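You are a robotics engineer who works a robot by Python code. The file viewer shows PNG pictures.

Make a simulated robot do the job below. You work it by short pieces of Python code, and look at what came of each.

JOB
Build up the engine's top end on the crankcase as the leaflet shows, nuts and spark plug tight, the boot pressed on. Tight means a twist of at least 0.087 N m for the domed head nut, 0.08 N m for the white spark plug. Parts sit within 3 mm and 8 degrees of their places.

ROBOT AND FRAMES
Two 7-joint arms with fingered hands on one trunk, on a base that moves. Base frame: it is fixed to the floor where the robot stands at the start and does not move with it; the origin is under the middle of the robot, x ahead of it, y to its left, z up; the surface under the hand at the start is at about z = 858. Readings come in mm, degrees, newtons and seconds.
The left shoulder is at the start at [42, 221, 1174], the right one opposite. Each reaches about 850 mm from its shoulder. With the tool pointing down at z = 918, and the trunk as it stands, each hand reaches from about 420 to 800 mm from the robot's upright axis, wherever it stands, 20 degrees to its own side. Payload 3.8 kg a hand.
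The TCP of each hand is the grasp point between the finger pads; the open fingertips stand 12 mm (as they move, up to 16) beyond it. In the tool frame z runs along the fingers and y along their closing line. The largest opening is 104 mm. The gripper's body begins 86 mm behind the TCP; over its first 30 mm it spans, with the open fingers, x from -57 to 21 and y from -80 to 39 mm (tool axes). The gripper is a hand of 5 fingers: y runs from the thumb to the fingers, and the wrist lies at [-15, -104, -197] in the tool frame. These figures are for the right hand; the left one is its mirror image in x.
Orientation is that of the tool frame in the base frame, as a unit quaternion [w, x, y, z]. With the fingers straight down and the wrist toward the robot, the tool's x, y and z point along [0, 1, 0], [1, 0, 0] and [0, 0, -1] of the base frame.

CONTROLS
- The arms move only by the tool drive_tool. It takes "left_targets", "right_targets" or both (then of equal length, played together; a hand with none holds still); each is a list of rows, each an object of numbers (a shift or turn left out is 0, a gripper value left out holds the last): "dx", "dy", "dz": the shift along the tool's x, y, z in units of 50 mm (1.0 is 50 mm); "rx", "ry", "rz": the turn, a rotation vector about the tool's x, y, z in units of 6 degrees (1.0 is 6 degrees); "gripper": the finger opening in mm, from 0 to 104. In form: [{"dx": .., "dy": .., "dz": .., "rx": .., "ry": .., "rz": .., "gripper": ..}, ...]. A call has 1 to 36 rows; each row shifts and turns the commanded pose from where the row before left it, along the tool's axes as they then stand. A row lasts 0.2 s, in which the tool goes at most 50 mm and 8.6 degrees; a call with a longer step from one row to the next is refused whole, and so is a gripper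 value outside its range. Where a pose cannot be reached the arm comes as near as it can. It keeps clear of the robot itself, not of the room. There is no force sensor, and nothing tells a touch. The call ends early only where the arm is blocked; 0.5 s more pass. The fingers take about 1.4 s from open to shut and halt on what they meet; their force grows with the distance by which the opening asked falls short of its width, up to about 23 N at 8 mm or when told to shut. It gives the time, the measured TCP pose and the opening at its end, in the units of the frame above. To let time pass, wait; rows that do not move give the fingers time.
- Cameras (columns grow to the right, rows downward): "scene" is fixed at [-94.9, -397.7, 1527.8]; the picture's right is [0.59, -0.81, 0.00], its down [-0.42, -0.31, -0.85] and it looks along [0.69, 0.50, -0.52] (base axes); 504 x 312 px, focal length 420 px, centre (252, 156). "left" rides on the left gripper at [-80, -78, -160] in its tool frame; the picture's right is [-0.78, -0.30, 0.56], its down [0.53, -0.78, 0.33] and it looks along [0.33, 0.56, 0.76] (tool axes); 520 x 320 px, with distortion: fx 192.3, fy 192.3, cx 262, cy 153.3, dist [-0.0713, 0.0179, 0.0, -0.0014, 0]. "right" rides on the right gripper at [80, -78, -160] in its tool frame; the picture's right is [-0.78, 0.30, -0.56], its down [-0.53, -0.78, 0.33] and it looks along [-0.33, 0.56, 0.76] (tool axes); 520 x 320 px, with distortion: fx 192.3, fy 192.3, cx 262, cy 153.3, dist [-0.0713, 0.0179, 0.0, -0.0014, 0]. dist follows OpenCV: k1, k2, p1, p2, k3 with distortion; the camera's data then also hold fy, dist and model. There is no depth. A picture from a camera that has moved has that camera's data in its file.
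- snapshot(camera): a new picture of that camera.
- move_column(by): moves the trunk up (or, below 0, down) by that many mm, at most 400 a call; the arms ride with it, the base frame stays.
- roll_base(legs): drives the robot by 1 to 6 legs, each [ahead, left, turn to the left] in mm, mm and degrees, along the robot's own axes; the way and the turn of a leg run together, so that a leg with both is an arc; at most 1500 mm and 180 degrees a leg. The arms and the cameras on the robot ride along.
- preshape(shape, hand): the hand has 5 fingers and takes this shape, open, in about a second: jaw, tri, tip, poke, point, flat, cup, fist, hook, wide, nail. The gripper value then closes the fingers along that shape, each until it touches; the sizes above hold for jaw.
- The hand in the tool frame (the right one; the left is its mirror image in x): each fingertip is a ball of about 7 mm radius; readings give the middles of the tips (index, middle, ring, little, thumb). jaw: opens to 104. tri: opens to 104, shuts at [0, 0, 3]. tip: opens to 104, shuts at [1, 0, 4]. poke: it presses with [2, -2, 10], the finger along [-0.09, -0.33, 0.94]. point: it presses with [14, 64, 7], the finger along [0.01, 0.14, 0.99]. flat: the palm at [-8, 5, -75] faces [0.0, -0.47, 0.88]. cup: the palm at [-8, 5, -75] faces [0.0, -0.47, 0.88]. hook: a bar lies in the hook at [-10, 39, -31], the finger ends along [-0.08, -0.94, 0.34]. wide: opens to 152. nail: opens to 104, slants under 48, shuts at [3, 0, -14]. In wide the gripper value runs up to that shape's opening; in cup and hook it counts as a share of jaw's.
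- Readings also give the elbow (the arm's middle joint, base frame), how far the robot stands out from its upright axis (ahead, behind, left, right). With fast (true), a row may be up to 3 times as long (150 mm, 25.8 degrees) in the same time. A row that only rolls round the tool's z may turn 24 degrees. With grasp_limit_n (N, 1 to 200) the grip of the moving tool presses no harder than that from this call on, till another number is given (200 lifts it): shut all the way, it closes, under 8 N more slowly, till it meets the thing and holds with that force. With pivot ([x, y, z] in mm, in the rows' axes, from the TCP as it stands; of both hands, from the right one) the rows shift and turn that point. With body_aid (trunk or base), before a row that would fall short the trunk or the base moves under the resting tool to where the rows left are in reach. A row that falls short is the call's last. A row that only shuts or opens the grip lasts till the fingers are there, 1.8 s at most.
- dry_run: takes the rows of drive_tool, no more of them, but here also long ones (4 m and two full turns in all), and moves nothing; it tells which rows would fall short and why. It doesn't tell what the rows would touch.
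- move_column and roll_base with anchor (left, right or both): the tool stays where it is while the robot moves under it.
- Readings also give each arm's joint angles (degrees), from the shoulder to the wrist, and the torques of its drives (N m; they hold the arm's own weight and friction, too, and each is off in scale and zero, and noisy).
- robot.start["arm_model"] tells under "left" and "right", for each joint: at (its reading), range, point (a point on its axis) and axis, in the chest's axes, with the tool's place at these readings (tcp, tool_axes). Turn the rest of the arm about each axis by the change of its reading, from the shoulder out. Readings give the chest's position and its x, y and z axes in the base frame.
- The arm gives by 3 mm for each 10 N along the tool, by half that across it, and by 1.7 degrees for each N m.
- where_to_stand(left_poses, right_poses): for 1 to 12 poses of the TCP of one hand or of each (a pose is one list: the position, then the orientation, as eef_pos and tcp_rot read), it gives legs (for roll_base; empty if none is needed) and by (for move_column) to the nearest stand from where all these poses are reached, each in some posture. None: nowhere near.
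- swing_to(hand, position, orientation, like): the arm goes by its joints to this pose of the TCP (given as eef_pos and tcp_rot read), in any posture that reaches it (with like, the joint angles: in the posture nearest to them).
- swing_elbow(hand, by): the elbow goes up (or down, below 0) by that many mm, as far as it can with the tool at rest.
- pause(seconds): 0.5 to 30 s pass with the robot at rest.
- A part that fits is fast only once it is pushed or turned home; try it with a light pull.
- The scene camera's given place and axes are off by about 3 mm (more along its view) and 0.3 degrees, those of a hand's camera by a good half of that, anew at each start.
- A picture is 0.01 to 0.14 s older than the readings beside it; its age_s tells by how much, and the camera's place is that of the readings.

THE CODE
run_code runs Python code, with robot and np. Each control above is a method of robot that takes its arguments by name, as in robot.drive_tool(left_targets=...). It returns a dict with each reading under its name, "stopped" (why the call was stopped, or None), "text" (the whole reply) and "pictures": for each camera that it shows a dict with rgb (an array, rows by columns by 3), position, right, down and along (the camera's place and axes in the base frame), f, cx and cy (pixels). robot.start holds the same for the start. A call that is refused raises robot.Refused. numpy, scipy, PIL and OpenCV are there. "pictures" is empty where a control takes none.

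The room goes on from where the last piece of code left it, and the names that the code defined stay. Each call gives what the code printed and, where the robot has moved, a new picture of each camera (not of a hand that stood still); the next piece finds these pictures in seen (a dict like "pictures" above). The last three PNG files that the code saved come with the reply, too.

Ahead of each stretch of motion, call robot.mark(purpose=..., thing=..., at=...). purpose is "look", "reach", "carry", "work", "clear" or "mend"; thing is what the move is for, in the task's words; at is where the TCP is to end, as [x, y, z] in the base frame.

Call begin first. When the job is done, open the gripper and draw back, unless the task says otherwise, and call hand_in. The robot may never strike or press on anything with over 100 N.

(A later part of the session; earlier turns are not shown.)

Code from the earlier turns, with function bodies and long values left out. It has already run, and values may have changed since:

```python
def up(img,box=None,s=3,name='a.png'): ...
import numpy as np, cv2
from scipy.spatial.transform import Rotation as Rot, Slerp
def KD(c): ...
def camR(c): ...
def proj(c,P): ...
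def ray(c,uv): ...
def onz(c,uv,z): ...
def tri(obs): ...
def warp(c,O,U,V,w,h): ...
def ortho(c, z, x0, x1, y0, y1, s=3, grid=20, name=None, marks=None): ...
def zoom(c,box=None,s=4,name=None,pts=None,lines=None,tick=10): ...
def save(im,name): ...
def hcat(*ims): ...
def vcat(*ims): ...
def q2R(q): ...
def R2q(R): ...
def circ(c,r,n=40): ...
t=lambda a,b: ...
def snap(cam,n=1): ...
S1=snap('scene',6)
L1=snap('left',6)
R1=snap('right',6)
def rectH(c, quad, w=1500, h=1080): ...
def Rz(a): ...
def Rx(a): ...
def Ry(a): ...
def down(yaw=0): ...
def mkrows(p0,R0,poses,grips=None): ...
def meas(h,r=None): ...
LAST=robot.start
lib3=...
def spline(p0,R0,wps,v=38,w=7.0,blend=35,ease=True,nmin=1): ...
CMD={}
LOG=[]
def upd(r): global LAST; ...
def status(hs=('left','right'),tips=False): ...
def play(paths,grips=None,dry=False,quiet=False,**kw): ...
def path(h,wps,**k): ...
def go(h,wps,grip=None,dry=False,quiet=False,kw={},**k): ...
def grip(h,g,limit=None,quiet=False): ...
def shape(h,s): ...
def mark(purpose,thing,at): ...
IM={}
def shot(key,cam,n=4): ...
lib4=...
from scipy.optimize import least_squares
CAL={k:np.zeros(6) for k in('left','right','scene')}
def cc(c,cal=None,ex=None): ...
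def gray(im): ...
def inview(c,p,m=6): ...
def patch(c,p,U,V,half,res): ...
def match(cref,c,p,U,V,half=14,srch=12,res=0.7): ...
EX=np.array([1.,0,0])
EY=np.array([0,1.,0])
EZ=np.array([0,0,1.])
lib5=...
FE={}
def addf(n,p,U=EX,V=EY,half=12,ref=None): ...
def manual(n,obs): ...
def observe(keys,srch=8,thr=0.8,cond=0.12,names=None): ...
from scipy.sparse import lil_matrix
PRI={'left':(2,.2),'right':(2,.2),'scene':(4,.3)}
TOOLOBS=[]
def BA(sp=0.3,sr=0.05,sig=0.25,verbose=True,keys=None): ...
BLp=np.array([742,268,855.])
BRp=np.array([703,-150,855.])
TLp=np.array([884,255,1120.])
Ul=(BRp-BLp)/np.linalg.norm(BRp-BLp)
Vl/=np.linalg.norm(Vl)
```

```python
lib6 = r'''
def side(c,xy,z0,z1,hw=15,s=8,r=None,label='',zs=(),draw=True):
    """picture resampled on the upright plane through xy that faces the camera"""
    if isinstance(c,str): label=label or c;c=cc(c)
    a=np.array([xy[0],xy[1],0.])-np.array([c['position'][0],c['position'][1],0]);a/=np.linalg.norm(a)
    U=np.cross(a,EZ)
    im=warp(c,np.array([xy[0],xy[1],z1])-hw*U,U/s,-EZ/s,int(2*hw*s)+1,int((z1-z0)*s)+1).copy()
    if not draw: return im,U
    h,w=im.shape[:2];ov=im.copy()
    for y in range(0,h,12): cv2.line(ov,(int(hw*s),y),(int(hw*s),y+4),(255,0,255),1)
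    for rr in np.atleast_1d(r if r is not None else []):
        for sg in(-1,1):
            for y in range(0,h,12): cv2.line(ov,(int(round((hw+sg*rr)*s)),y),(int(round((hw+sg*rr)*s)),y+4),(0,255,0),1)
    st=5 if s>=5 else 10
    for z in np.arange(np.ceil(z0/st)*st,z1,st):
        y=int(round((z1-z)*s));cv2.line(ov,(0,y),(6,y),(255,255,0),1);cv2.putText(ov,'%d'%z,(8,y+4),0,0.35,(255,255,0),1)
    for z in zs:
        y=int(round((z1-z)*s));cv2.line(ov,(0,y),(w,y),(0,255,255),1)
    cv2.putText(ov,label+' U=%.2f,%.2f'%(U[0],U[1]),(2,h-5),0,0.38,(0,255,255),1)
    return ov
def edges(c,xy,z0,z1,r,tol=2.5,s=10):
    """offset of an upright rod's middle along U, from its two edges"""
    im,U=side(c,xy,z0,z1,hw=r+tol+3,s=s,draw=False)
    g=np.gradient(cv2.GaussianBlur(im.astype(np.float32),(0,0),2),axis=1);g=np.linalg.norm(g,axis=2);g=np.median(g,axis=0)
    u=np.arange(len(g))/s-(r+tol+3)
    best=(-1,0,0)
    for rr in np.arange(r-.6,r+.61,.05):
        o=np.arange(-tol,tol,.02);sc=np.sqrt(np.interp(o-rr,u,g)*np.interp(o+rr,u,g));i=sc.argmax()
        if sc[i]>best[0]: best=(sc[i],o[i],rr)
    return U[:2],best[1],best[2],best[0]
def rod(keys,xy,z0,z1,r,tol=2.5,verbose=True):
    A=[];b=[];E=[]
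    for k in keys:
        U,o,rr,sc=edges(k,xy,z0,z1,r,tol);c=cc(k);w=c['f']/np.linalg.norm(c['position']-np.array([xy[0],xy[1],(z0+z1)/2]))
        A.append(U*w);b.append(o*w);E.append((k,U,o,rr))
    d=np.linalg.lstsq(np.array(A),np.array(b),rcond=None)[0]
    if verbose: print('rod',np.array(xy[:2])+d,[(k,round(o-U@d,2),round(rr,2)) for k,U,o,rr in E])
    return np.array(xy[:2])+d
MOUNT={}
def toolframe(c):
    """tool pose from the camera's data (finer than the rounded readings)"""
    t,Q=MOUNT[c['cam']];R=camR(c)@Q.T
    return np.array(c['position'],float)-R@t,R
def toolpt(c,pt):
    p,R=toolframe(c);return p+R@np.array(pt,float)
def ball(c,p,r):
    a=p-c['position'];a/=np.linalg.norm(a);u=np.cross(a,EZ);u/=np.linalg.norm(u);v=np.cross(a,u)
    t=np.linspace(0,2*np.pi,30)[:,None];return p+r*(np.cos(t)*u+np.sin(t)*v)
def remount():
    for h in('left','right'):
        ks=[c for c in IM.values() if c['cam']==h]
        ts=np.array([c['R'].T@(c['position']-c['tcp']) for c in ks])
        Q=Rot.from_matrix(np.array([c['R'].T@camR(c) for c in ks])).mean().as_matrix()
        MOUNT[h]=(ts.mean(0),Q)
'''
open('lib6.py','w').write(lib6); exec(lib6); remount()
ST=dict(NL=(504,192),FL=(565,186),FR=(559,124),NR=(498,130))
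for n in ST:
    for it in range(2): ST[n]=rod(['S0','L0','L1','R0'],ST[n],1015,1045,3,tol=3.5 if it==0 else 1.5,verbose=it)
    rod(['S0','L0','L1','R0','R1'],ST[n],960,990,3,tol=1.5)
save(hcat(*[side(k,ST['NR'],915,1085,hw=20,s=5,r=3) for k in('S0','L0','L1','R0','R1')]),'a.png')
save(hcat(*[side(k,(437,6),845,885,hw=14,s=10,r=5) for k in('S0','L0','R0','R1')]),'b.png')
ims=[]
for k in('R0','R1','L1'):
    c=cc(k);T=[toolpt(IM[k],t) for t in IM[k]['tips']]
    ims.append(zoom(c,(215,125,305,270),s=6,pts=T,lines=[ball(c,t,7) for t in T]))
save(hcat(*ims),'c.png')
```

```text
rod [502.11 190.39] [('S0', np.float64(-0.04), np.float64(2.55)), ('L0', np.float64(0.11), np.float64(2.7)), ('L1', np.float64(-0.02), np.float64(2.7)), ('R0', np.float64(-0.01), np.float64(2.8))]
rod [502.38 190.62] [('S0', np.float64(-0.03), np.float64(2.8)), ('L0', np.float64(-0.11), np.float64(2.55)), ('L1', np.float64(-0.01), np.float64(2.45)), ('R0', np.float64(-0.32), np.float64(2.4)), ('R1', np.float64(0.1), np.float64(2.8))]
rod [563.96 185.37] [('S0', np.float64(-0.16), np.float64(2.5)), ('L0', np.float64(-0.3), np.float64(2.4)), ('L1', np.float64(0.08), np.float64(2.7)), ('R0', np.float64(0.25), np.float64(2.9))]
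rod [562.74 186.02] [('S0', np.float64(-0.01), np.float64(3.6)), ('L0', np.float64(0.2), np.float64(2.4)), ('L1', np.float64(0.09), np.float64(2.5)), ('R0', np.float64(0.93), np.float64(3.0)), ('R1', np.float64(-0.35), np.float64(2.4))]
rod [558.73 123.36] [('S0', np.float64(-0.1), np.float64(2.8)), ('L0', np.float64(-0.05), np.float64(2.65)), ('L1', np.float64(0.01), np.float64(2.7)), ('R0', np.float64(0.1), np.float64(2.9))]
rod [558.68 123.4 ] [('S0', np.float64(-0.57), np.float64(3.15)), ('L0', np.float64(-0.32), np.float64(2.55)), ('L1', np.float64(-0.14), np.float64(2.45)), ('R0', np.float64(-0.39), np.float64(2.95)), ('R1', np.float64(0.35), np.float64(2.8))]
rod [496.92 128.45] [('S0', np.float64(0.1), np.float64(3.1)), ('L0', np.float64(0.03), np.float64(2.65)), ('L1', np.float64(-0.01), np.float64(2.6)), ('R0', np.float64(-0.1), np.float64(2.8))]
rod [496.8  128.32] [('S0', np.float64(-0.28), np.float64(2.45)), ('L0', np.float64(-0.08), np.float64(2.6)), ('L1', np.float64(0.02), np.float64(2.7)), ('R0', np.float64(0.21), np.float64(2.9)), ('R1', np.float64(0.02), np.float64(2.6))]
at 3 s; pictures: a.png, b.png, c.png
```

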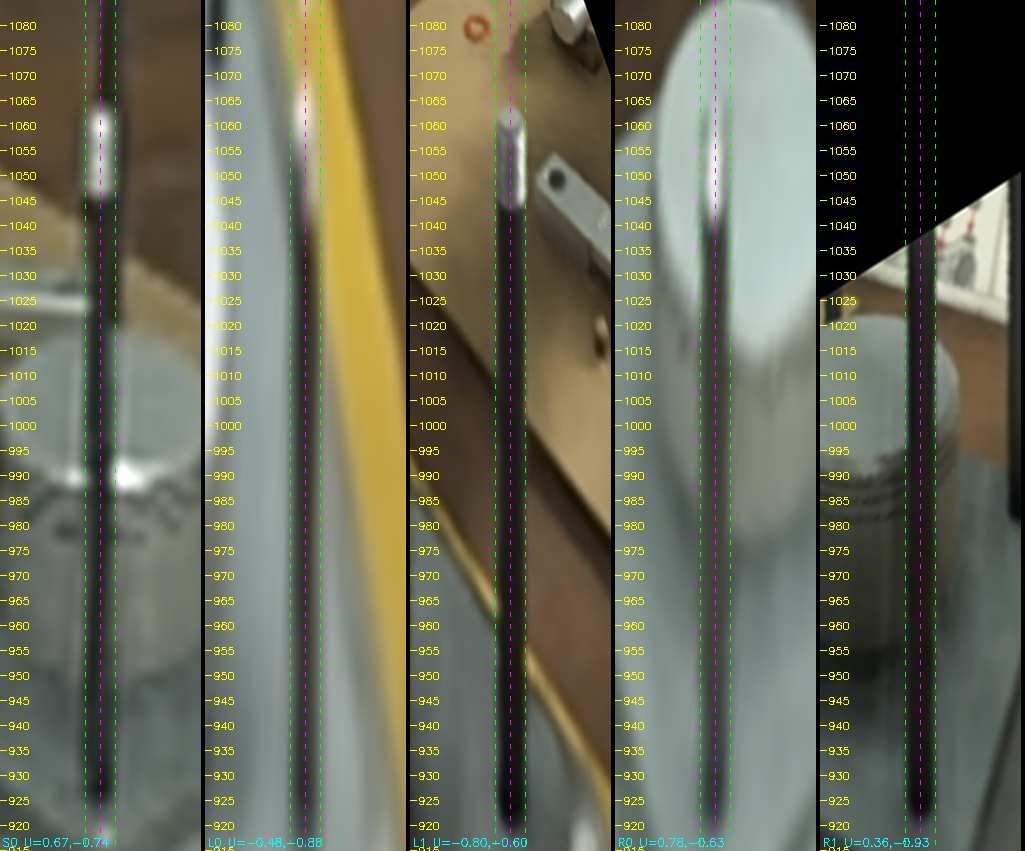

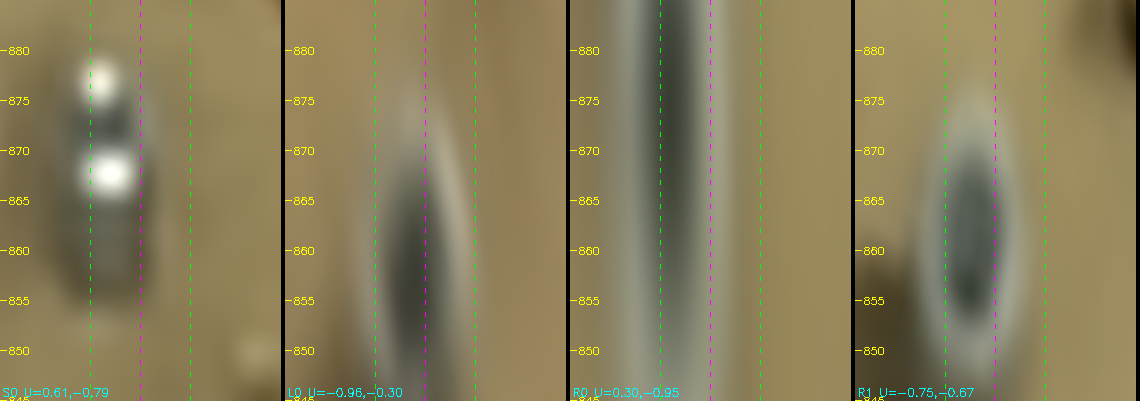

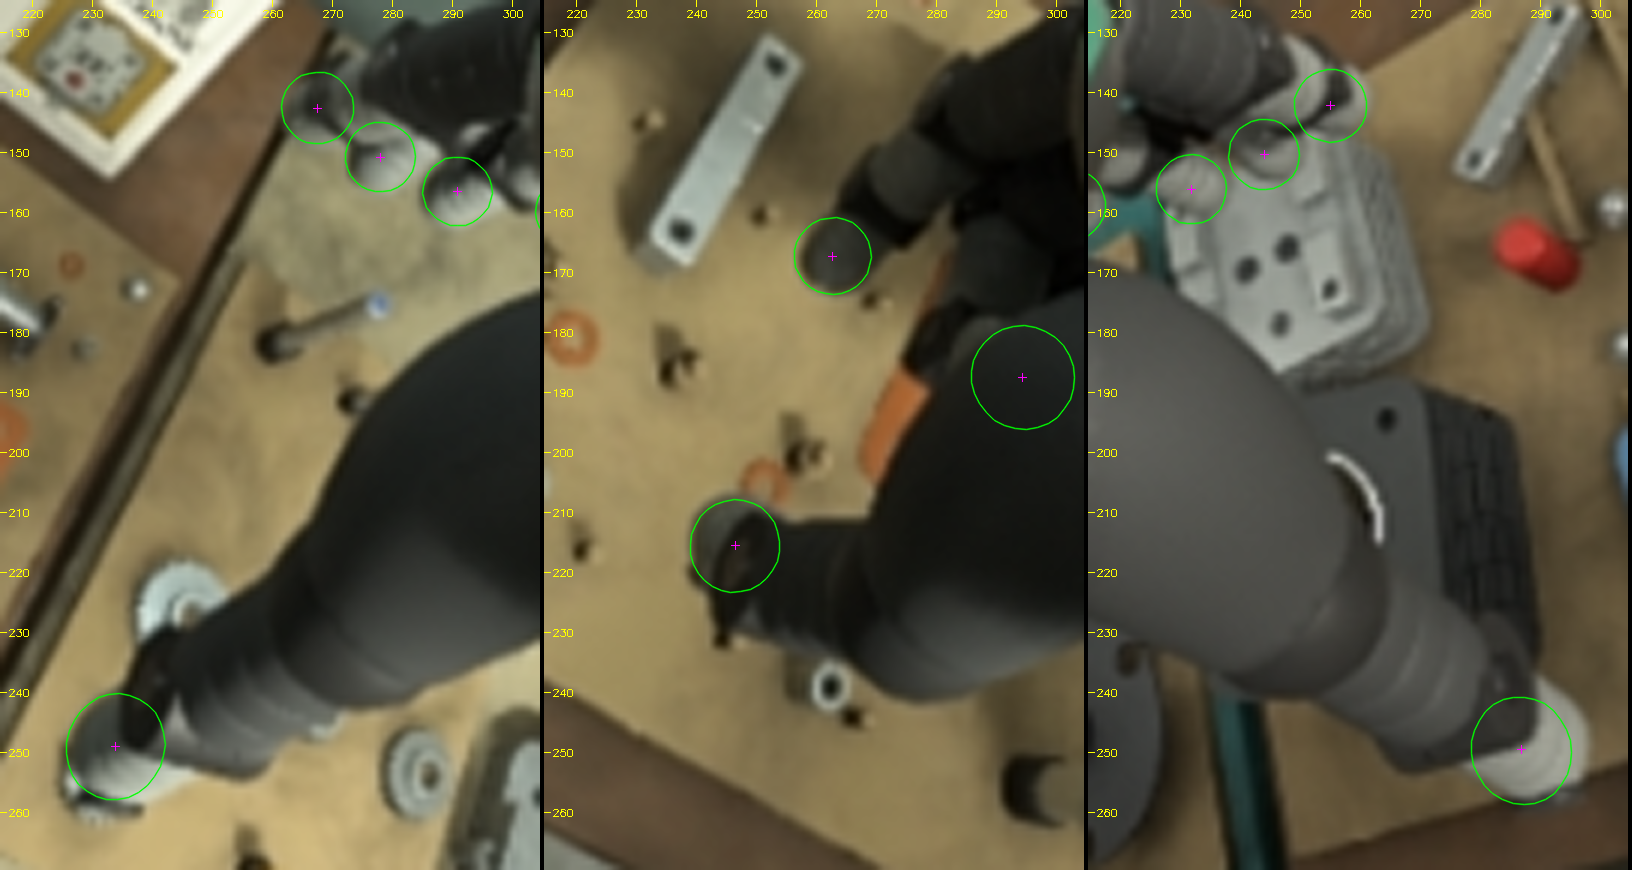

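```python
def act(h,key=None,n=3):
    key=key or h[0].upper()+str(len(IM))
    c=shot(key,h,n);p,R=toolframe(c)
    OFF[h]=p-CMD[h][0]
    print(key,'tool by cam',p,'- cmd',OFF[h],'rot',Rot.from_matrix(R@CMD[h][1].T).as_rotvec(degrees=True),'| reading-cam',c['tcp']-p)
    return key
OFF={h:toolframe(IM[k])[0]-CMD[h][0] for h,k in(('left','L1'),('right','R1'))}
print(OFF)
SL1=np.array([436.8,9.7])
tgt=np.array([SL1[0],SL1[1]-0.4,870.5])
mark('reach','first dowel sleeve',tgt)
go('right',[(tgt-OFF['right']+[0,0,35],down(0)),(tgt-OFF['right'],down(0))],grip=28,v=25)
k=act('right');s=shot('S2','scene')
c=cc(k);T=[toolpt(IM[k],t) for t in IM[k]['tips']];print(T[0],T[4],IM[k]['tips'])
a=zoom(c,(220,145,300,235),s=9,pts=T,lines=[ball(c,t,7) for t in T]+[circ([*SL1,872],5),circ([*SL1,856],5)])
c=cc('S2');b=zoom(c,(205,205,285,280),s=9,pts=T,lines=[ball(c,t,7) for t in T]+[circ([*SL1,872],5),circ([*SL1,856],5)])
save(hcat(a,b),'a.png')
```

```text
{'left': array([-1.06,  1.18, -0.07]), 'right': array([-1.49, -0.82, -0.88])}
right pos [435.   11.1 870.2] err [-3.29  0.98 -1.18] rot err [0.08 0.08 0.  ] grip 25.7 tip q [  84.   28.  -97.  117. -143.   86.  -86.]
t 4.8 stopped None
R6 tool by cam [434.98  10.5  873.54] - cmd [-3.32  0.39  2.16] rot [ 0.13  0.07 -0.05] | reading-cam [ 0.02  0.6  -3.34]
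[456.77  11.19 869.82] [412.77  10.63 870.37] [[  0.7  21.8   3.7]
 [ -7.9  -4.2 -46.9]
 [-25.4  -7.4 -54.5]
 [-36.3  -7.4 -61.9]
 [  0.1 -22.2   3.2]]
at 5 s; pictures: scene, right, a.png
```

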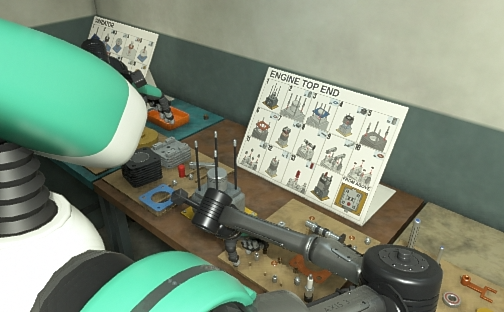

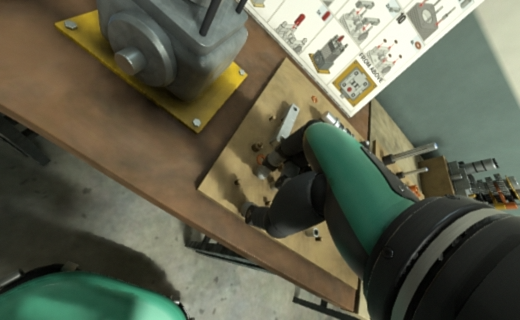

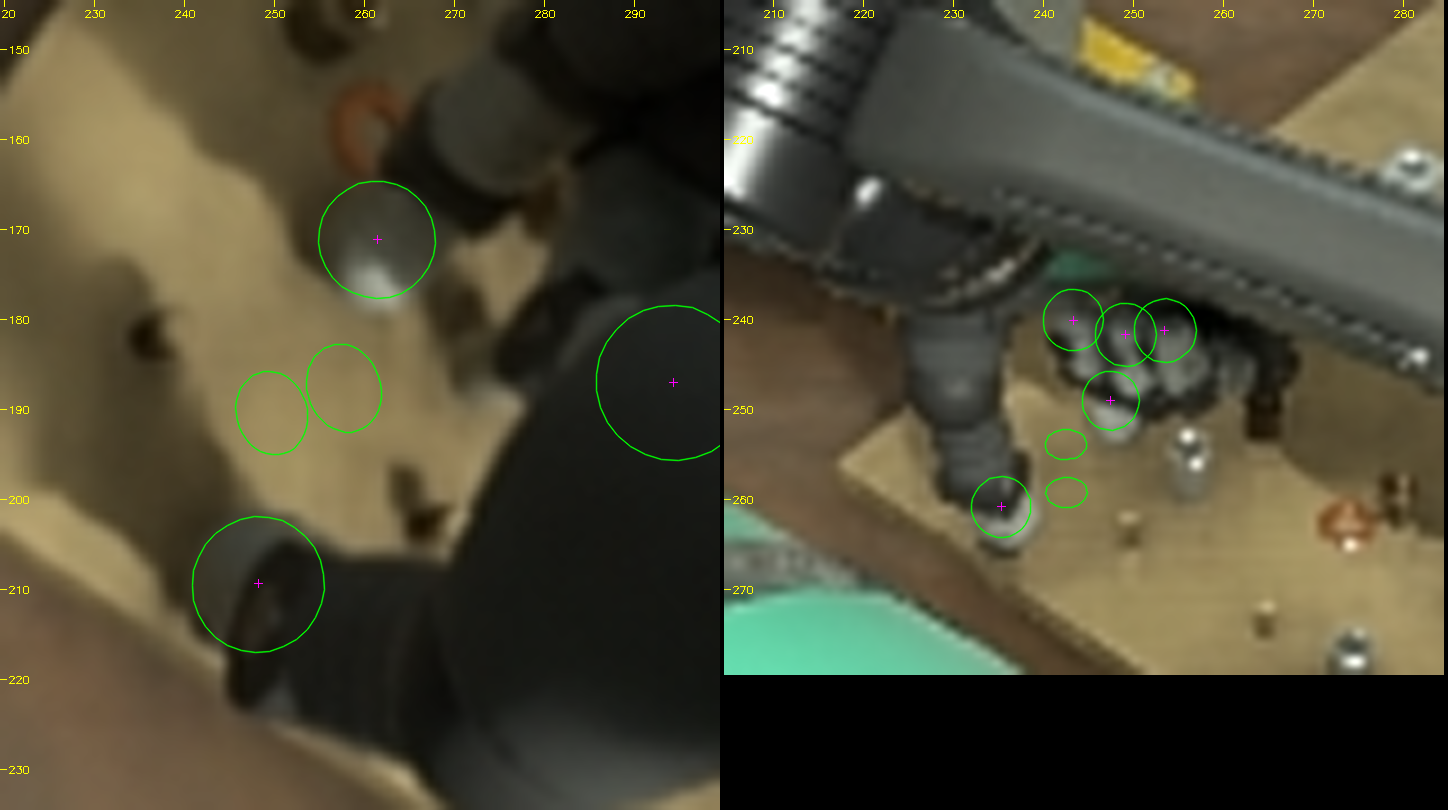

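```python
print(LOG[-1]['text'])
print(LOG[-2]['text'])
r=upd(robot.pause(seconds=0.5));print(r['text'])
k=act('right');s=shot('S3','scene')
def gam(c,g=0.6):
    c=dict(c);c['rgb']=(255*(c['rgb']/255.)**g).astype(np.uint8);return c
save(zoom(gam(cc(k)),(190,110,350,260),s=7),'a.png')
save(hcat(zoom(gam(cc('S3')),(210,215,310,290),s=8),zoom(gam(cc('S1')),(210,215,310,290),s=8)),'b.png')
```

```text
time_s: 4.8
left_eef_pos: [488.8, 322.2, 1059.3]
left_tcp_rot: [-0.002, 0.707, 0.707, 0.0]
left_gripper_width: 103.9
left_shape: jaw
left_fingertips: [[-6.3, 58.2, 3.2], [11.3, 58.6, 3.9], [27.9, 59.6, 0.6], [42.8, 57.6, -19.3], [0.2, -58.8, 2.5]]
left_joint angles: [76.6, 80.1, -54.1, 118.2, 72.6, -76.2, 37.2]
left_joint torques: [9.06, 3.73, 7.75, 0.33, -0.54, 0.69, 0.11]
left_elbow: [118.5, 504.8, 1163.5]
right_eef_pos: [435.0, 11.1, 870.2]
right_tcp_rot: [-0.001, 0.707, 0.707, 0.0]
right_gripper_width: 25.7
right_shape: tip
right_fingertips: [[0.7, 21.8, 3.7], [-7.9, -4.2, -46.9], [-25.4, -7.4, -54.5], [-36.3, -7.4, -61.9], [0.1, -22.2, 3.2]]
right_joint angles: [83.8, 27.5, -96.7, 116.9, -142.9, 85.8, -85.7]
right_joint torques: [12.96, 0.5, 8.19, 2.3, -0.85, 0.07, 0.03]
right_elbow: [309.4, -331.1, 1110.2]
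right joints allow a turn about the tool's z of: [280.0, -60.0]
trunk travel left (down, up): [-250.0, 206.0]
robot x, y, heading: [1.6, -2.7, -0.3]
stands out: [565.0, 317.0, 575.0, 382.0]
chest position: [2.9, -0.3, 1177.9]
chest axes: [[0.9936, 0.0, -0.1126], [0.0, 1.0, -0.0001], [0.1126, 0.0001, 0.9936]]
time_s: 3.2
left_eef_pos: [489.0, 321.8, 1059.8]
left_tcp_rot: [-0.002, 0.707, 0.707, 0.0]
left_gripper_width: 103.9
left_shape: jaw
left_fingertips: [[-6.3, 58.2, 3.2], [11.3, 58.6, 3.9], [27.9, 59.6, 0.6], [42.8, 57.6, -19.3], [0.2, -58.8, 2.5]]
left_joint angles: [76.6, 80.0, -54.1, 118.2, 72.5, -76.3, 37.3]
left_joint torques: [8.32, 4.0, 7.64, 0.42, -0.43, 0.68, 0.06]
left_elbow: [118.5, 504.8, 1163.5]
right_eef_pos: [448.2, -0.8, 959.3]
right_tcp_rot: [-0.001, 0.707, 0.707, 0.001]
right_gripper_width: 40.8
right_shape: tip
right_fingertips: [[0.9, 27.4, 4.1], [-7.9, -4.2, -46.9], [-25.4, -7.4, -54.5], [-36.3, -7.4, -61.9], [0.2, -28.1, 2.6]]
right_joint angles: [90.9, 30.2, -87.9, 119.3, -131.5, 90.8, -91.9]
right_joint torques: [12.59, -0.46, 8.49, 0.38, -0.84, -0.17, -0.05]
right_elbow: [306.6, -338.1, 1148.6]
left joints allow a turn about the tool's z of: [180.0, -150.0]
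right joints allow a turn about the tool's z of: [300.0, -60.0]
trunk travel left (down, up): [-250.0, 206.0]
robot x, y, heading: [1.6, -2.7, -0.3]
stands out: [566.0, 317.0, 575.0, 392.0]
chest position: [3.0, -0.4, 1177.9]
chest axes: [[0.9936, 0.0, -0.1127], [0.0, 1.0, 0.0], [0.1127, 0.0, 0.9936]]
time_s: 5.3
left_eef_pos: [488.8, 322.3, 1059.3]
left_tcp_rot: [-0.002, 0.707, 0.707, 0.0]
left_gripper_width: 103.9
left_shape: jaw
left_fingertips: [[-6.3, 58.2, 3.2], [11.3, 58.6, 3.9], [27.9, 59.6, 0.6], [42.8, 57.6, -19.3], [0.2, -58.8, 2.5]]
left_joint angles: [76.6, 80.1, -54.1, 118.2, 72.6, -76.2, 37.2]
left_joint torques: [9.25, 3.93, 8.24, 0.49, -0.51, 0.7, 0.11]
left_elbow: [118.5, 504.8, 1163.5]
right_eef_pos: [435.1, 11.0, 870.5]
right_tcp_rot: [-0.001, 0.707, 0.707, 0.001]
right_gripper_width: 26.2
right_shape: tip
right_fingertips: [[0.7, 21.8, 3.7], [-7.9, -4.2, -46.9], [-25.4, -7.4, -54.5], [-36.3, -7.4, -61.9], [0.1, -22.2, 3.2]]
right_joint angles: [83.8, 27.5, -96.7, 117.0, -142.9, 85.8, -85.7]
right_joint torques: [12.34, -0.05, 8.05, 1.66, -0.82, 0.02, -0.02]
right_elbow: [309.4, -331.1, 1110.2]
trunk travel left (down, up): [-250.0, 206.0]
robot x, y, heading: [1.6, -2.7, -0.3]
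stands out: [565.0, 317.0, 575.0, 382.0]
chest position: [3.0, -0.3, 1177.9]
chest axes: [[0.9936, 0.0, -0.1127], [0.0, 1.0, -0.0001], [0.1127, 0.0001, 0.9936]]
R8 tool by cam [435.05  10.43 873.86] - cmd [-3.25  0.32  2.48] rot [ 0.15  0.04 -0.06] | reading-cam [ 0.05  0.57 -3.36]
at 5 s; pictures: scene, a.png, b.png
```

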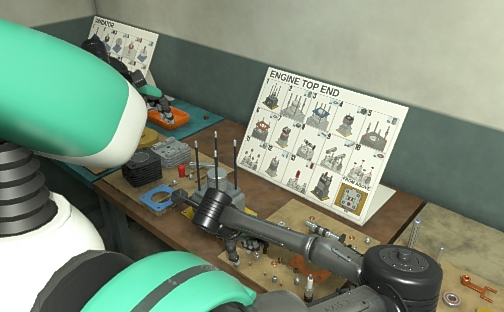

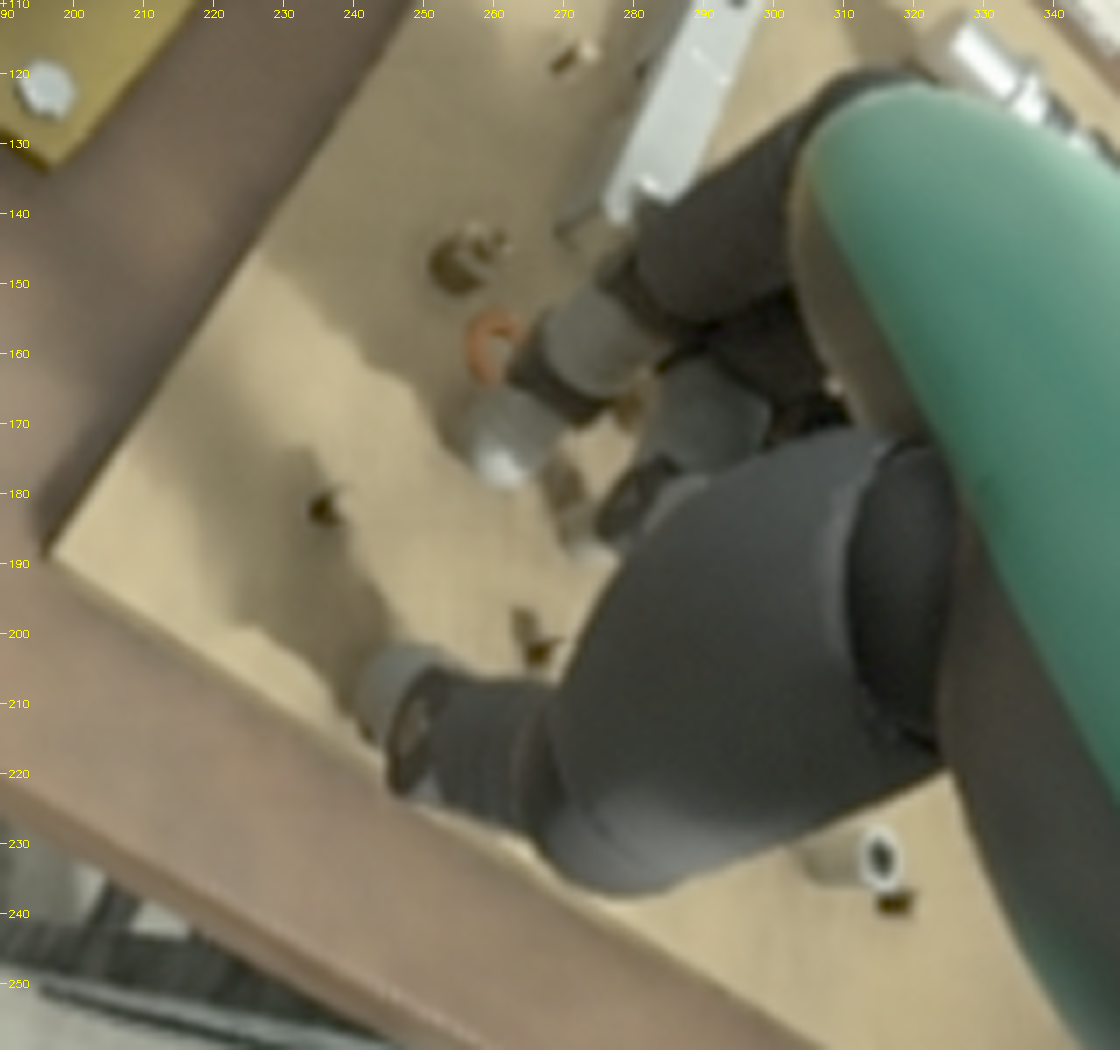

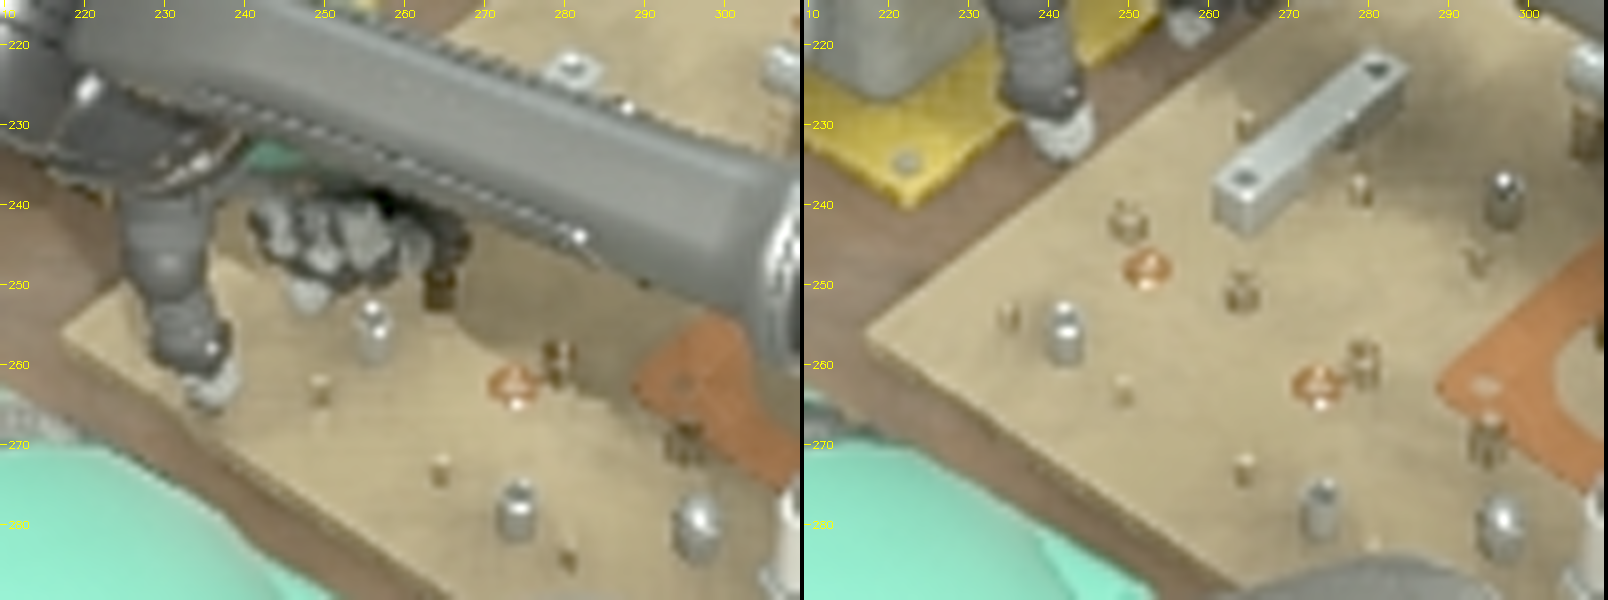

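```python
print(observe(['R8','S3'],srch=10))
rw=BA(sp=2.0,sr=0.15)
print([n for n in FE if 'R8' in FE[n]['obs']])
for k in('R0','R1','R6','R8'):
    c=IM[k];print(k,c['R'].T@(c['position']-c['tcp']), c['position'],c['tcp'],c['cmd'][0])
print(onz(cc('S3'),(256.3,254.0),872),onz(cc('S3'),(256.5,258.8),856))
save(hcat(*[side(k,(463,-8),845,885,hw=14,s=10,r=5) for k in('S3','R8')]),'b.png')
```

```text
{'R8': 33, 'S3': 115}
left [ 0.48  1.28  0.88 -0.04 -0.06  0.02] +- [1.66 1.62 1.59 0.15 0.14 0.14]
right [ 1.29  0.32 -1.12 -0.1  -0.04 -0.03] +- [1.58 1.58 1.59 0.14 0.14 0.13]
scene [ 2.06 -1.8   3.74  0.08  0.26 -0.08] +- [2.34 2.39 3.03 0.13 0.13 0.14]
L0 122 med px 0.03 [-1.09 -0.06 -0.08  0.03  0.01  0.04]
L1 40 med px 0.05 [ 0.44  0.66 -1.28  0.02 -0.03 -0.04]
R0 111 med px 0.06 [-1.37 -1.56  1.61  0.02  0.05 -0.04]
R1 55 med px 0.05 [ 0.28  0.29  1.43 -0.01  0.02 -0.01]
R8 33 med px 0.05 [ 0.61  0.48 -1.57  0.   -0.    0.05]
S0 93 med px 0.04 
S1 110 med px 0.03 
S3 115 med px 0.05 
['lf6_0', 'lf7_0', 'lf8_0', 'lf8_1', 'lf8_2', 'lf9_0', 'lf9_1', 'lf9_2', 'lf9_3', 'lf10_0', 'lf10_2', 'lf10_3', 'lf10_4', 'lf11_0', 'lf11_1', 'lf11_2', 'lf11_3', 'lf11_4', 'lf11_5', 'lf12_0', 'lf12_1', 'lf12_2', 'lf12_3', 'lf12_4', 'lf12_5', 'lf12_6', 'w2', 'trNL', 'trFL', 'yNL', 'yNR', 'yFR', 'cap1a']
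R0 [  81.65  -76.8  -158.17] [ 384.3   -9.8 1387.8] [ 461.1  -91.  1229.4] [ 461.1  -91.  1229.4]
R1 [  81.55  -75.9  -157.97] [ 372.3   80.3 1117.5] [448.2  -0.8 959.3] [450.   0. 960.]
R6 [  80.93  -76.33 -161.48] [ 358.9   91.8 1031.9] [435.   11.1 870.2] [438.29  10.12 871.38]
R8 [  81.16  -76.2  -161.47] [ 358.9   91.7 1032.2] [435.1  11.  870.5] [438.29  10.12 871.38]
[455.31 -14.42 872.  ] [457.01 -13.92 856.  ]
at 5 s; pictures: b.png
```

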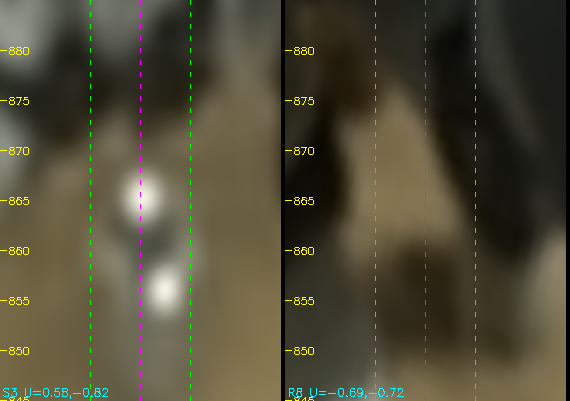

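```python
lib7 = r'''
# tool pose per picture = reading (+ex); camera = tool * mount (CAL: mount shift in tool axes, turn in camera axes)
NOM={'right':np.array([80,-78,-160.]),'left':np.array([-80,-78,-160.])}
QM={h:MOUNT[h][1] for h in NOM}
def tf(c,ex=None):
    if isinstance(c,str): c=IM[c]
    if 'R0' not in c: c['R0']=camR(c)@QM[c['cam']].T
    e=c.get('ex',np.zeros(6)) if ex is None else ex
    return c['tcp']+e[:3],Rot.from_rotvec(e[3:],degrees=True).as_matrix()@c['R0']
def cc(c,cal=None,ex=None):
    if isinstance(c,str): c=IM[c]
    d=(cal or CAL)[c['cam']];dR=Rot.from_rotvec(d[3:],degrees=True).as_matrix()
    if c['cam']=='scene':
        R=camR(c);p=np.array(c['position'],float)+R@d[:3];R=R@dR
    else:
        t,Q=tf(c,ex);p=t+Q@(NOM[c['cam']]+d[:3]);R=Q@QM[c['cam']]@dR
    o=dict(c);o['position']=p;o['right'],o['down'],o['along']=R.T
    return o
def toolpt(c,pt,ex=None):
    p,R=tf(c,ex);return p+np.array(pt,float)@R.T
def totool(c,P):
    p,R=tf(c);return (np.array(P,float)-p)@R
def locate(k,sp=1.0,sr=0.1,sig=0.15,srch=6,verbose=True):
    c=IM[k];c['ex']=np.zeros(6)
    for it in range(2):
        observe([k],srch=srch if it==0 else 3)
        fs=[f for f in FE.values() if k in f['obs'] and 'sd' in f]
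        if len(fs)<3: print('few features',len(fs));break
        Pn=np.array([f['p'] for f in fs]);uv=np.array([f['obs'][k] for f in fs])
        def res(e):
            d=(proj(cc(k,None,e),Pn)-uv)/sig
            d=d/np.sqrt(np.sqrt(1+(np.linalg.norm(d,axis=-1,keepdims=True)/2)**2))
            return np.concatenate([d.ravel(),e[:3]/sp,e[3:]/sr])
        s=least_squares(res,c['ex'],diff_step=None,x_scale=[1,1,1,.1,.1,.1]);c['ex']=s.x
    else:
        if verbose: print(k,'n',len(fs),'ex',s.x,'sd',np.sqrt(np.diag(np.linalg.inv(s.jac.T@s.jac)))[:3],'med %.2f'%np.median(np.linalg.norm(proj(cc(k),Pn)-uv,axis=1)))
def act(h,key=None,n=3,loc=True):
    key=key or h[0].upper()+str(len(IM))
    c=shot(key,h,n)
    if loc: locate(key)
    p,R=tf(c);OFF[h]=p-CMD[h][0]
    print('  ',key,'tool',p,'- cmd',OFF[h],'rot',Rot.from_matrix(R@CMD[h][1].T).as_rotvec(degrees=True))
    return key
def sshot(n=2):
    k='S'+str(len(IM));shot(k,'scene',n);return k
def gam(c,g=0.65):
    if isinstance(c,str): c=cc(c)
    c=dict(c);c['rgb']=(255*(c['rgb']/255.)**g).astype(np.uint8);return c
def view(k,P,half=40,s=8,g=0.7,**kw):
    c=gam(k,g);u=proj(c,np.array(P,float));return zoom(c,(u[0]-half,u[1]-half,u[0]+half,u[1]+half),s=s,**kw)
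def tipballs(k,kc=None,which=(0,4)):
    c=cc(kc or k);return [ball(c,toolpt(IM[k],IM[k]['tips'][i]),7) for i in which]
'''
open('lib7.py','w').write(lib7); exec(lib7)
for c in IM.values(): c.pop('ex',None)
CAL['left']=np.zeros(6);CAL['right']=np.zeros(6)
rw=BA(sp=0.7,sr=0.06,sig=0.15)
OFF['right']=tf('R8')[0]-CMD['right'][0]
SL1=np.array([456.5,-14.0])
mark('mend','first dowel sleeve',[*SL1,897])
go('right',[(CMD['right'][0]+[0,0,22],down(-5)),(np.array([*SL1,897])-OFF['right'],down(-35))],v=20,blend=12)
k=act('right');s=sshot()
L=[circ([*SL1,872],5),circ([*SL1,856],5)]
save(hcat(view(k,[*SL1,875],45,8,lines=L+tipballs(k)),view(s,[*SL1,875],35,10,lines=L+tipballs(k,s))),'a.png')
```

```text
left [-0.04 -1.22  1.55 -0.12 -0.    0.  ] +- [1.43 1.44 1.42 0.11 0.11 0.12]
right [-0.14  0.01 -1.34 -0.23 -0.09 -0.14] +- [1.4  1.4  1.41 0.12 0.1  0.11]
scene [ 2.26 -3.09  3.53 -0.07  0.21 -0.07] +- [2.01 1.94 1.97 0.1  0.11 0.11]
L0 122 med px 0.03 [-0.56  0.36  0.27  0.01  0.02  0.04]
L1 40 med px 0.05 [ 0.41 -0.37 -0.46 -0.   -0.02 -0.04]
R0 111 med px 0.06 [-0.9  -0.79  0.05  0.01  0.04 -0.04]
R1 55 med px 0.05 [ 0.57  0.58 -0.26 -0.01  0.01 -0.  ]
R8 33 med px 0.05 [ 0.34  0.19  0.38 -0.01 -0.02  0.04]
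S0 93 med px 0.04 
S1 110 med px 0.03 
S3 115 med px 0.05 
right pos [457.9 -15.6 896.2] err [-1.45 -0.52 -1.31] rot err [0.   0.   0.18] grip 26.2 tip q [  92.   20.  -98.  107. -129.  102.  -58.]
t 7.1 stopped None
R10 n 13 ex [0.99 0.24 0.18 0.06 0.12 0.09] sd [0.11 0.11 0.26] med 0.14
   R10 tool [458.89 -15.36 896.38] - cmd [-0.47 -0.28 -1.13] rot [ 0.18 -0.18  0.18]
at 7 s; pictures: scene, right, a.png
```

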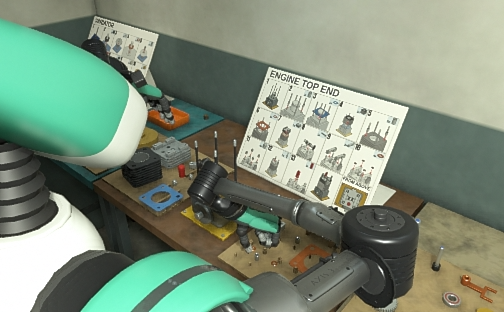

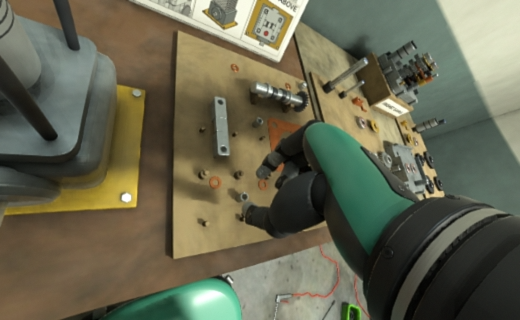

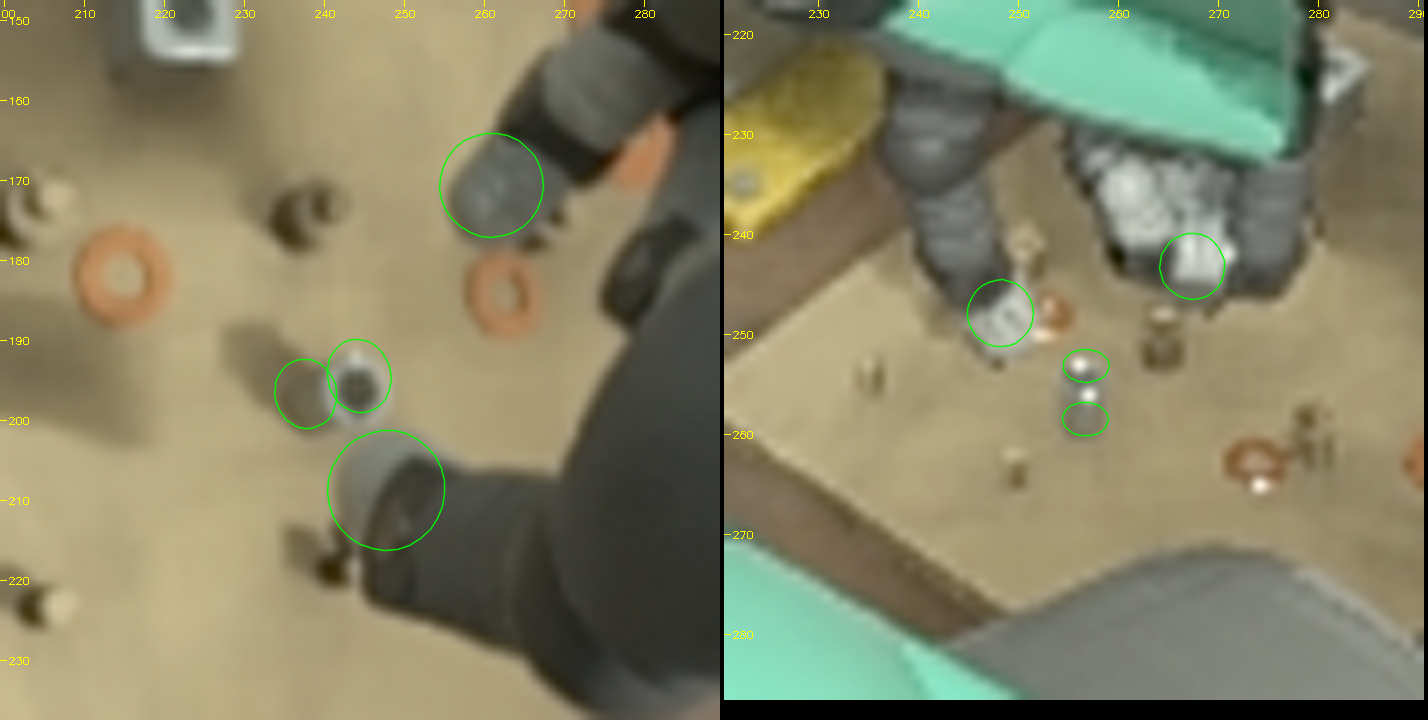

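```python
print(k,s)
p,e=tri([(cc(k),(244.1,196.3)),(cc(s),(256.6,254.4))]);print(p,e, onz(cc(k),(244.1,196.3),872),onz(cc(k),(244.1,196.3),871))
SL1=p[:2]
tgt=np.array([SL1[0],SL1[1],870.0])-down(-35)@np.array([0.4,0,0])
mark('reach','first dowel sleeve',tgt)
go('right',[(tgt-OFF['right']+[0,0,15],None),(tgt-OFF['right'],None)],v=12,blend=6)
k=act('right');s=sshot()
L=[circ([*SL1,871.5],4.8),circ([*SL1,856],4.8)]
print('sleeve in tool',totool(k,[*SL1,866]))
save(hcat(view(k,[*SL1,868],35,10,lines=L+tipballs(k)),view(s,[*SL1,870],30,12,lines=L+tipballs(k,s))),'a.png')
```

```text
R10 S11
[454.91 -14.68 869.6 ] [[0.1, -0.1], [-0.1, 0.0]] [454.58 -13.17 872.  ] [454.65 -13.75 871.  ]
right pos [453.3 -14.4 870.6] err [-1.85  0.33 -0.53] rot err [-0.05 -0.15  0.18] grip 26.2 tip q [  89.   19. -101.  107. -131.  101.  -56.]
t 8.3 stopped None
R12 n 8 ex [ 1.28 -0.37 -0.22  0.09  0.14  0.05] sd [0.09 0.1  0.24] med 0.17
   R12 tool [454.58 -14.77 870.38] - cmd [-0.56 -0.04 -0.74] rot [ 0.17 -0.2   0.25]
sleeve in tool [0.24 0.21 4.38]
at 8 s; pictures: scene, right, a.png
```

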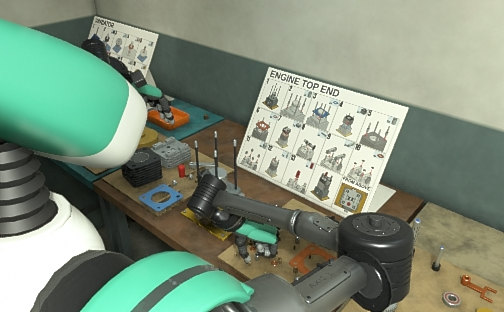

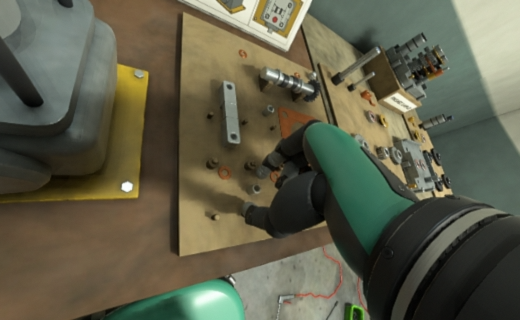

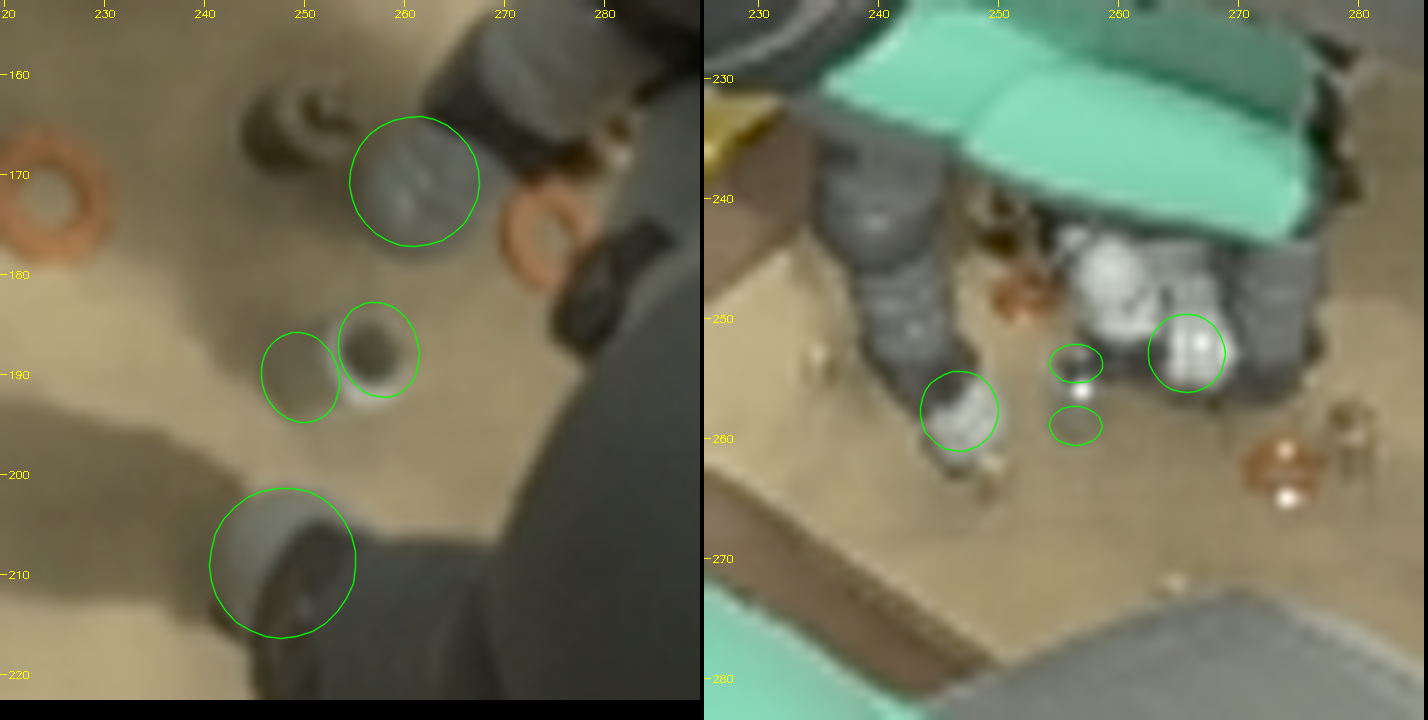

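```python
p=CMD['right'][0]+[0,0,-1.5]
play({'right':[(p,CMD['right'][1])]*2},{'right':[None,0]},grasp_limit_n=8)
print(LAST['right_fingertips'])
k=act('right')
a=view(k,[*SL1,868],30,10,lines=[circ([*SL1,869.6],4.8)]+tipballs(k))
mark('carry','first dowel sleeve',p+[0,0,30])
go('right',[(p+[0,0,30],None)],v=12)
print(LAST['right_fingertips'])
k=act('right');s=sshot()
t=tf(k)[0]
save(hcat(a,view(k,t,30,10,lines=tipballs(k)),view(s,t,25,12,lines=tipballs(k,s))),'a.png')
```

```text
right pos [453.6 -14.6 870.6] err [-1.55  0.13  0.97] rot err [-0.15 -0.46  0.28] grip 11.5 tip q [  89.   19. -101.  107. -131.  101.  -56.]
t 9.1 stopped None
[[0.2, 13.3, 4.3], [-7.9, -4.2, -46.9], [-25.4, -7.4, -54.5], [-36.3, -7.4, -61.9], [-0.2, -15.3, 2.7]]
R14 n 7 ex [ 1.3  -0.44 -0.27  0.06  0.11  0.05] sd [0.09 0.1  0.24] med 0.20
   R14 tool [454.9  -15.04 870.33] - cmd [-0.25 -0.32  0.7 ] rot [ 0.09 -0.45  0.18]
right pos [453.6 -14.6 898.5] err [-1.55  0.13 -1.13] rot err [ 0.05 -0.1   0.18] grip 4.3 tip q [  92.   20.  -98.  108. -128.  103.  -57.]
t 10.4 stopped None
[[1.3, 7.6, 3.5], [-8.0, -4.3, -54.0], [-24.7, -7.1, -61.5], [-35.8, -7.3, -68.7], [-0.2, -11.8, 2.8]]
R15 n 12 ex [ 1.16 -0.31 -0.22 -0.    0.05  0.1 ] sd [0.1  0.11 0.26] med 0.12
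   R15 tool [454.76 -14.91 898.28] - cmd [-0.38 -0.18 -1.34] rot [ 0.14 -0.15  0.26]
at 10 s; pictures: scene, right, a.png
```

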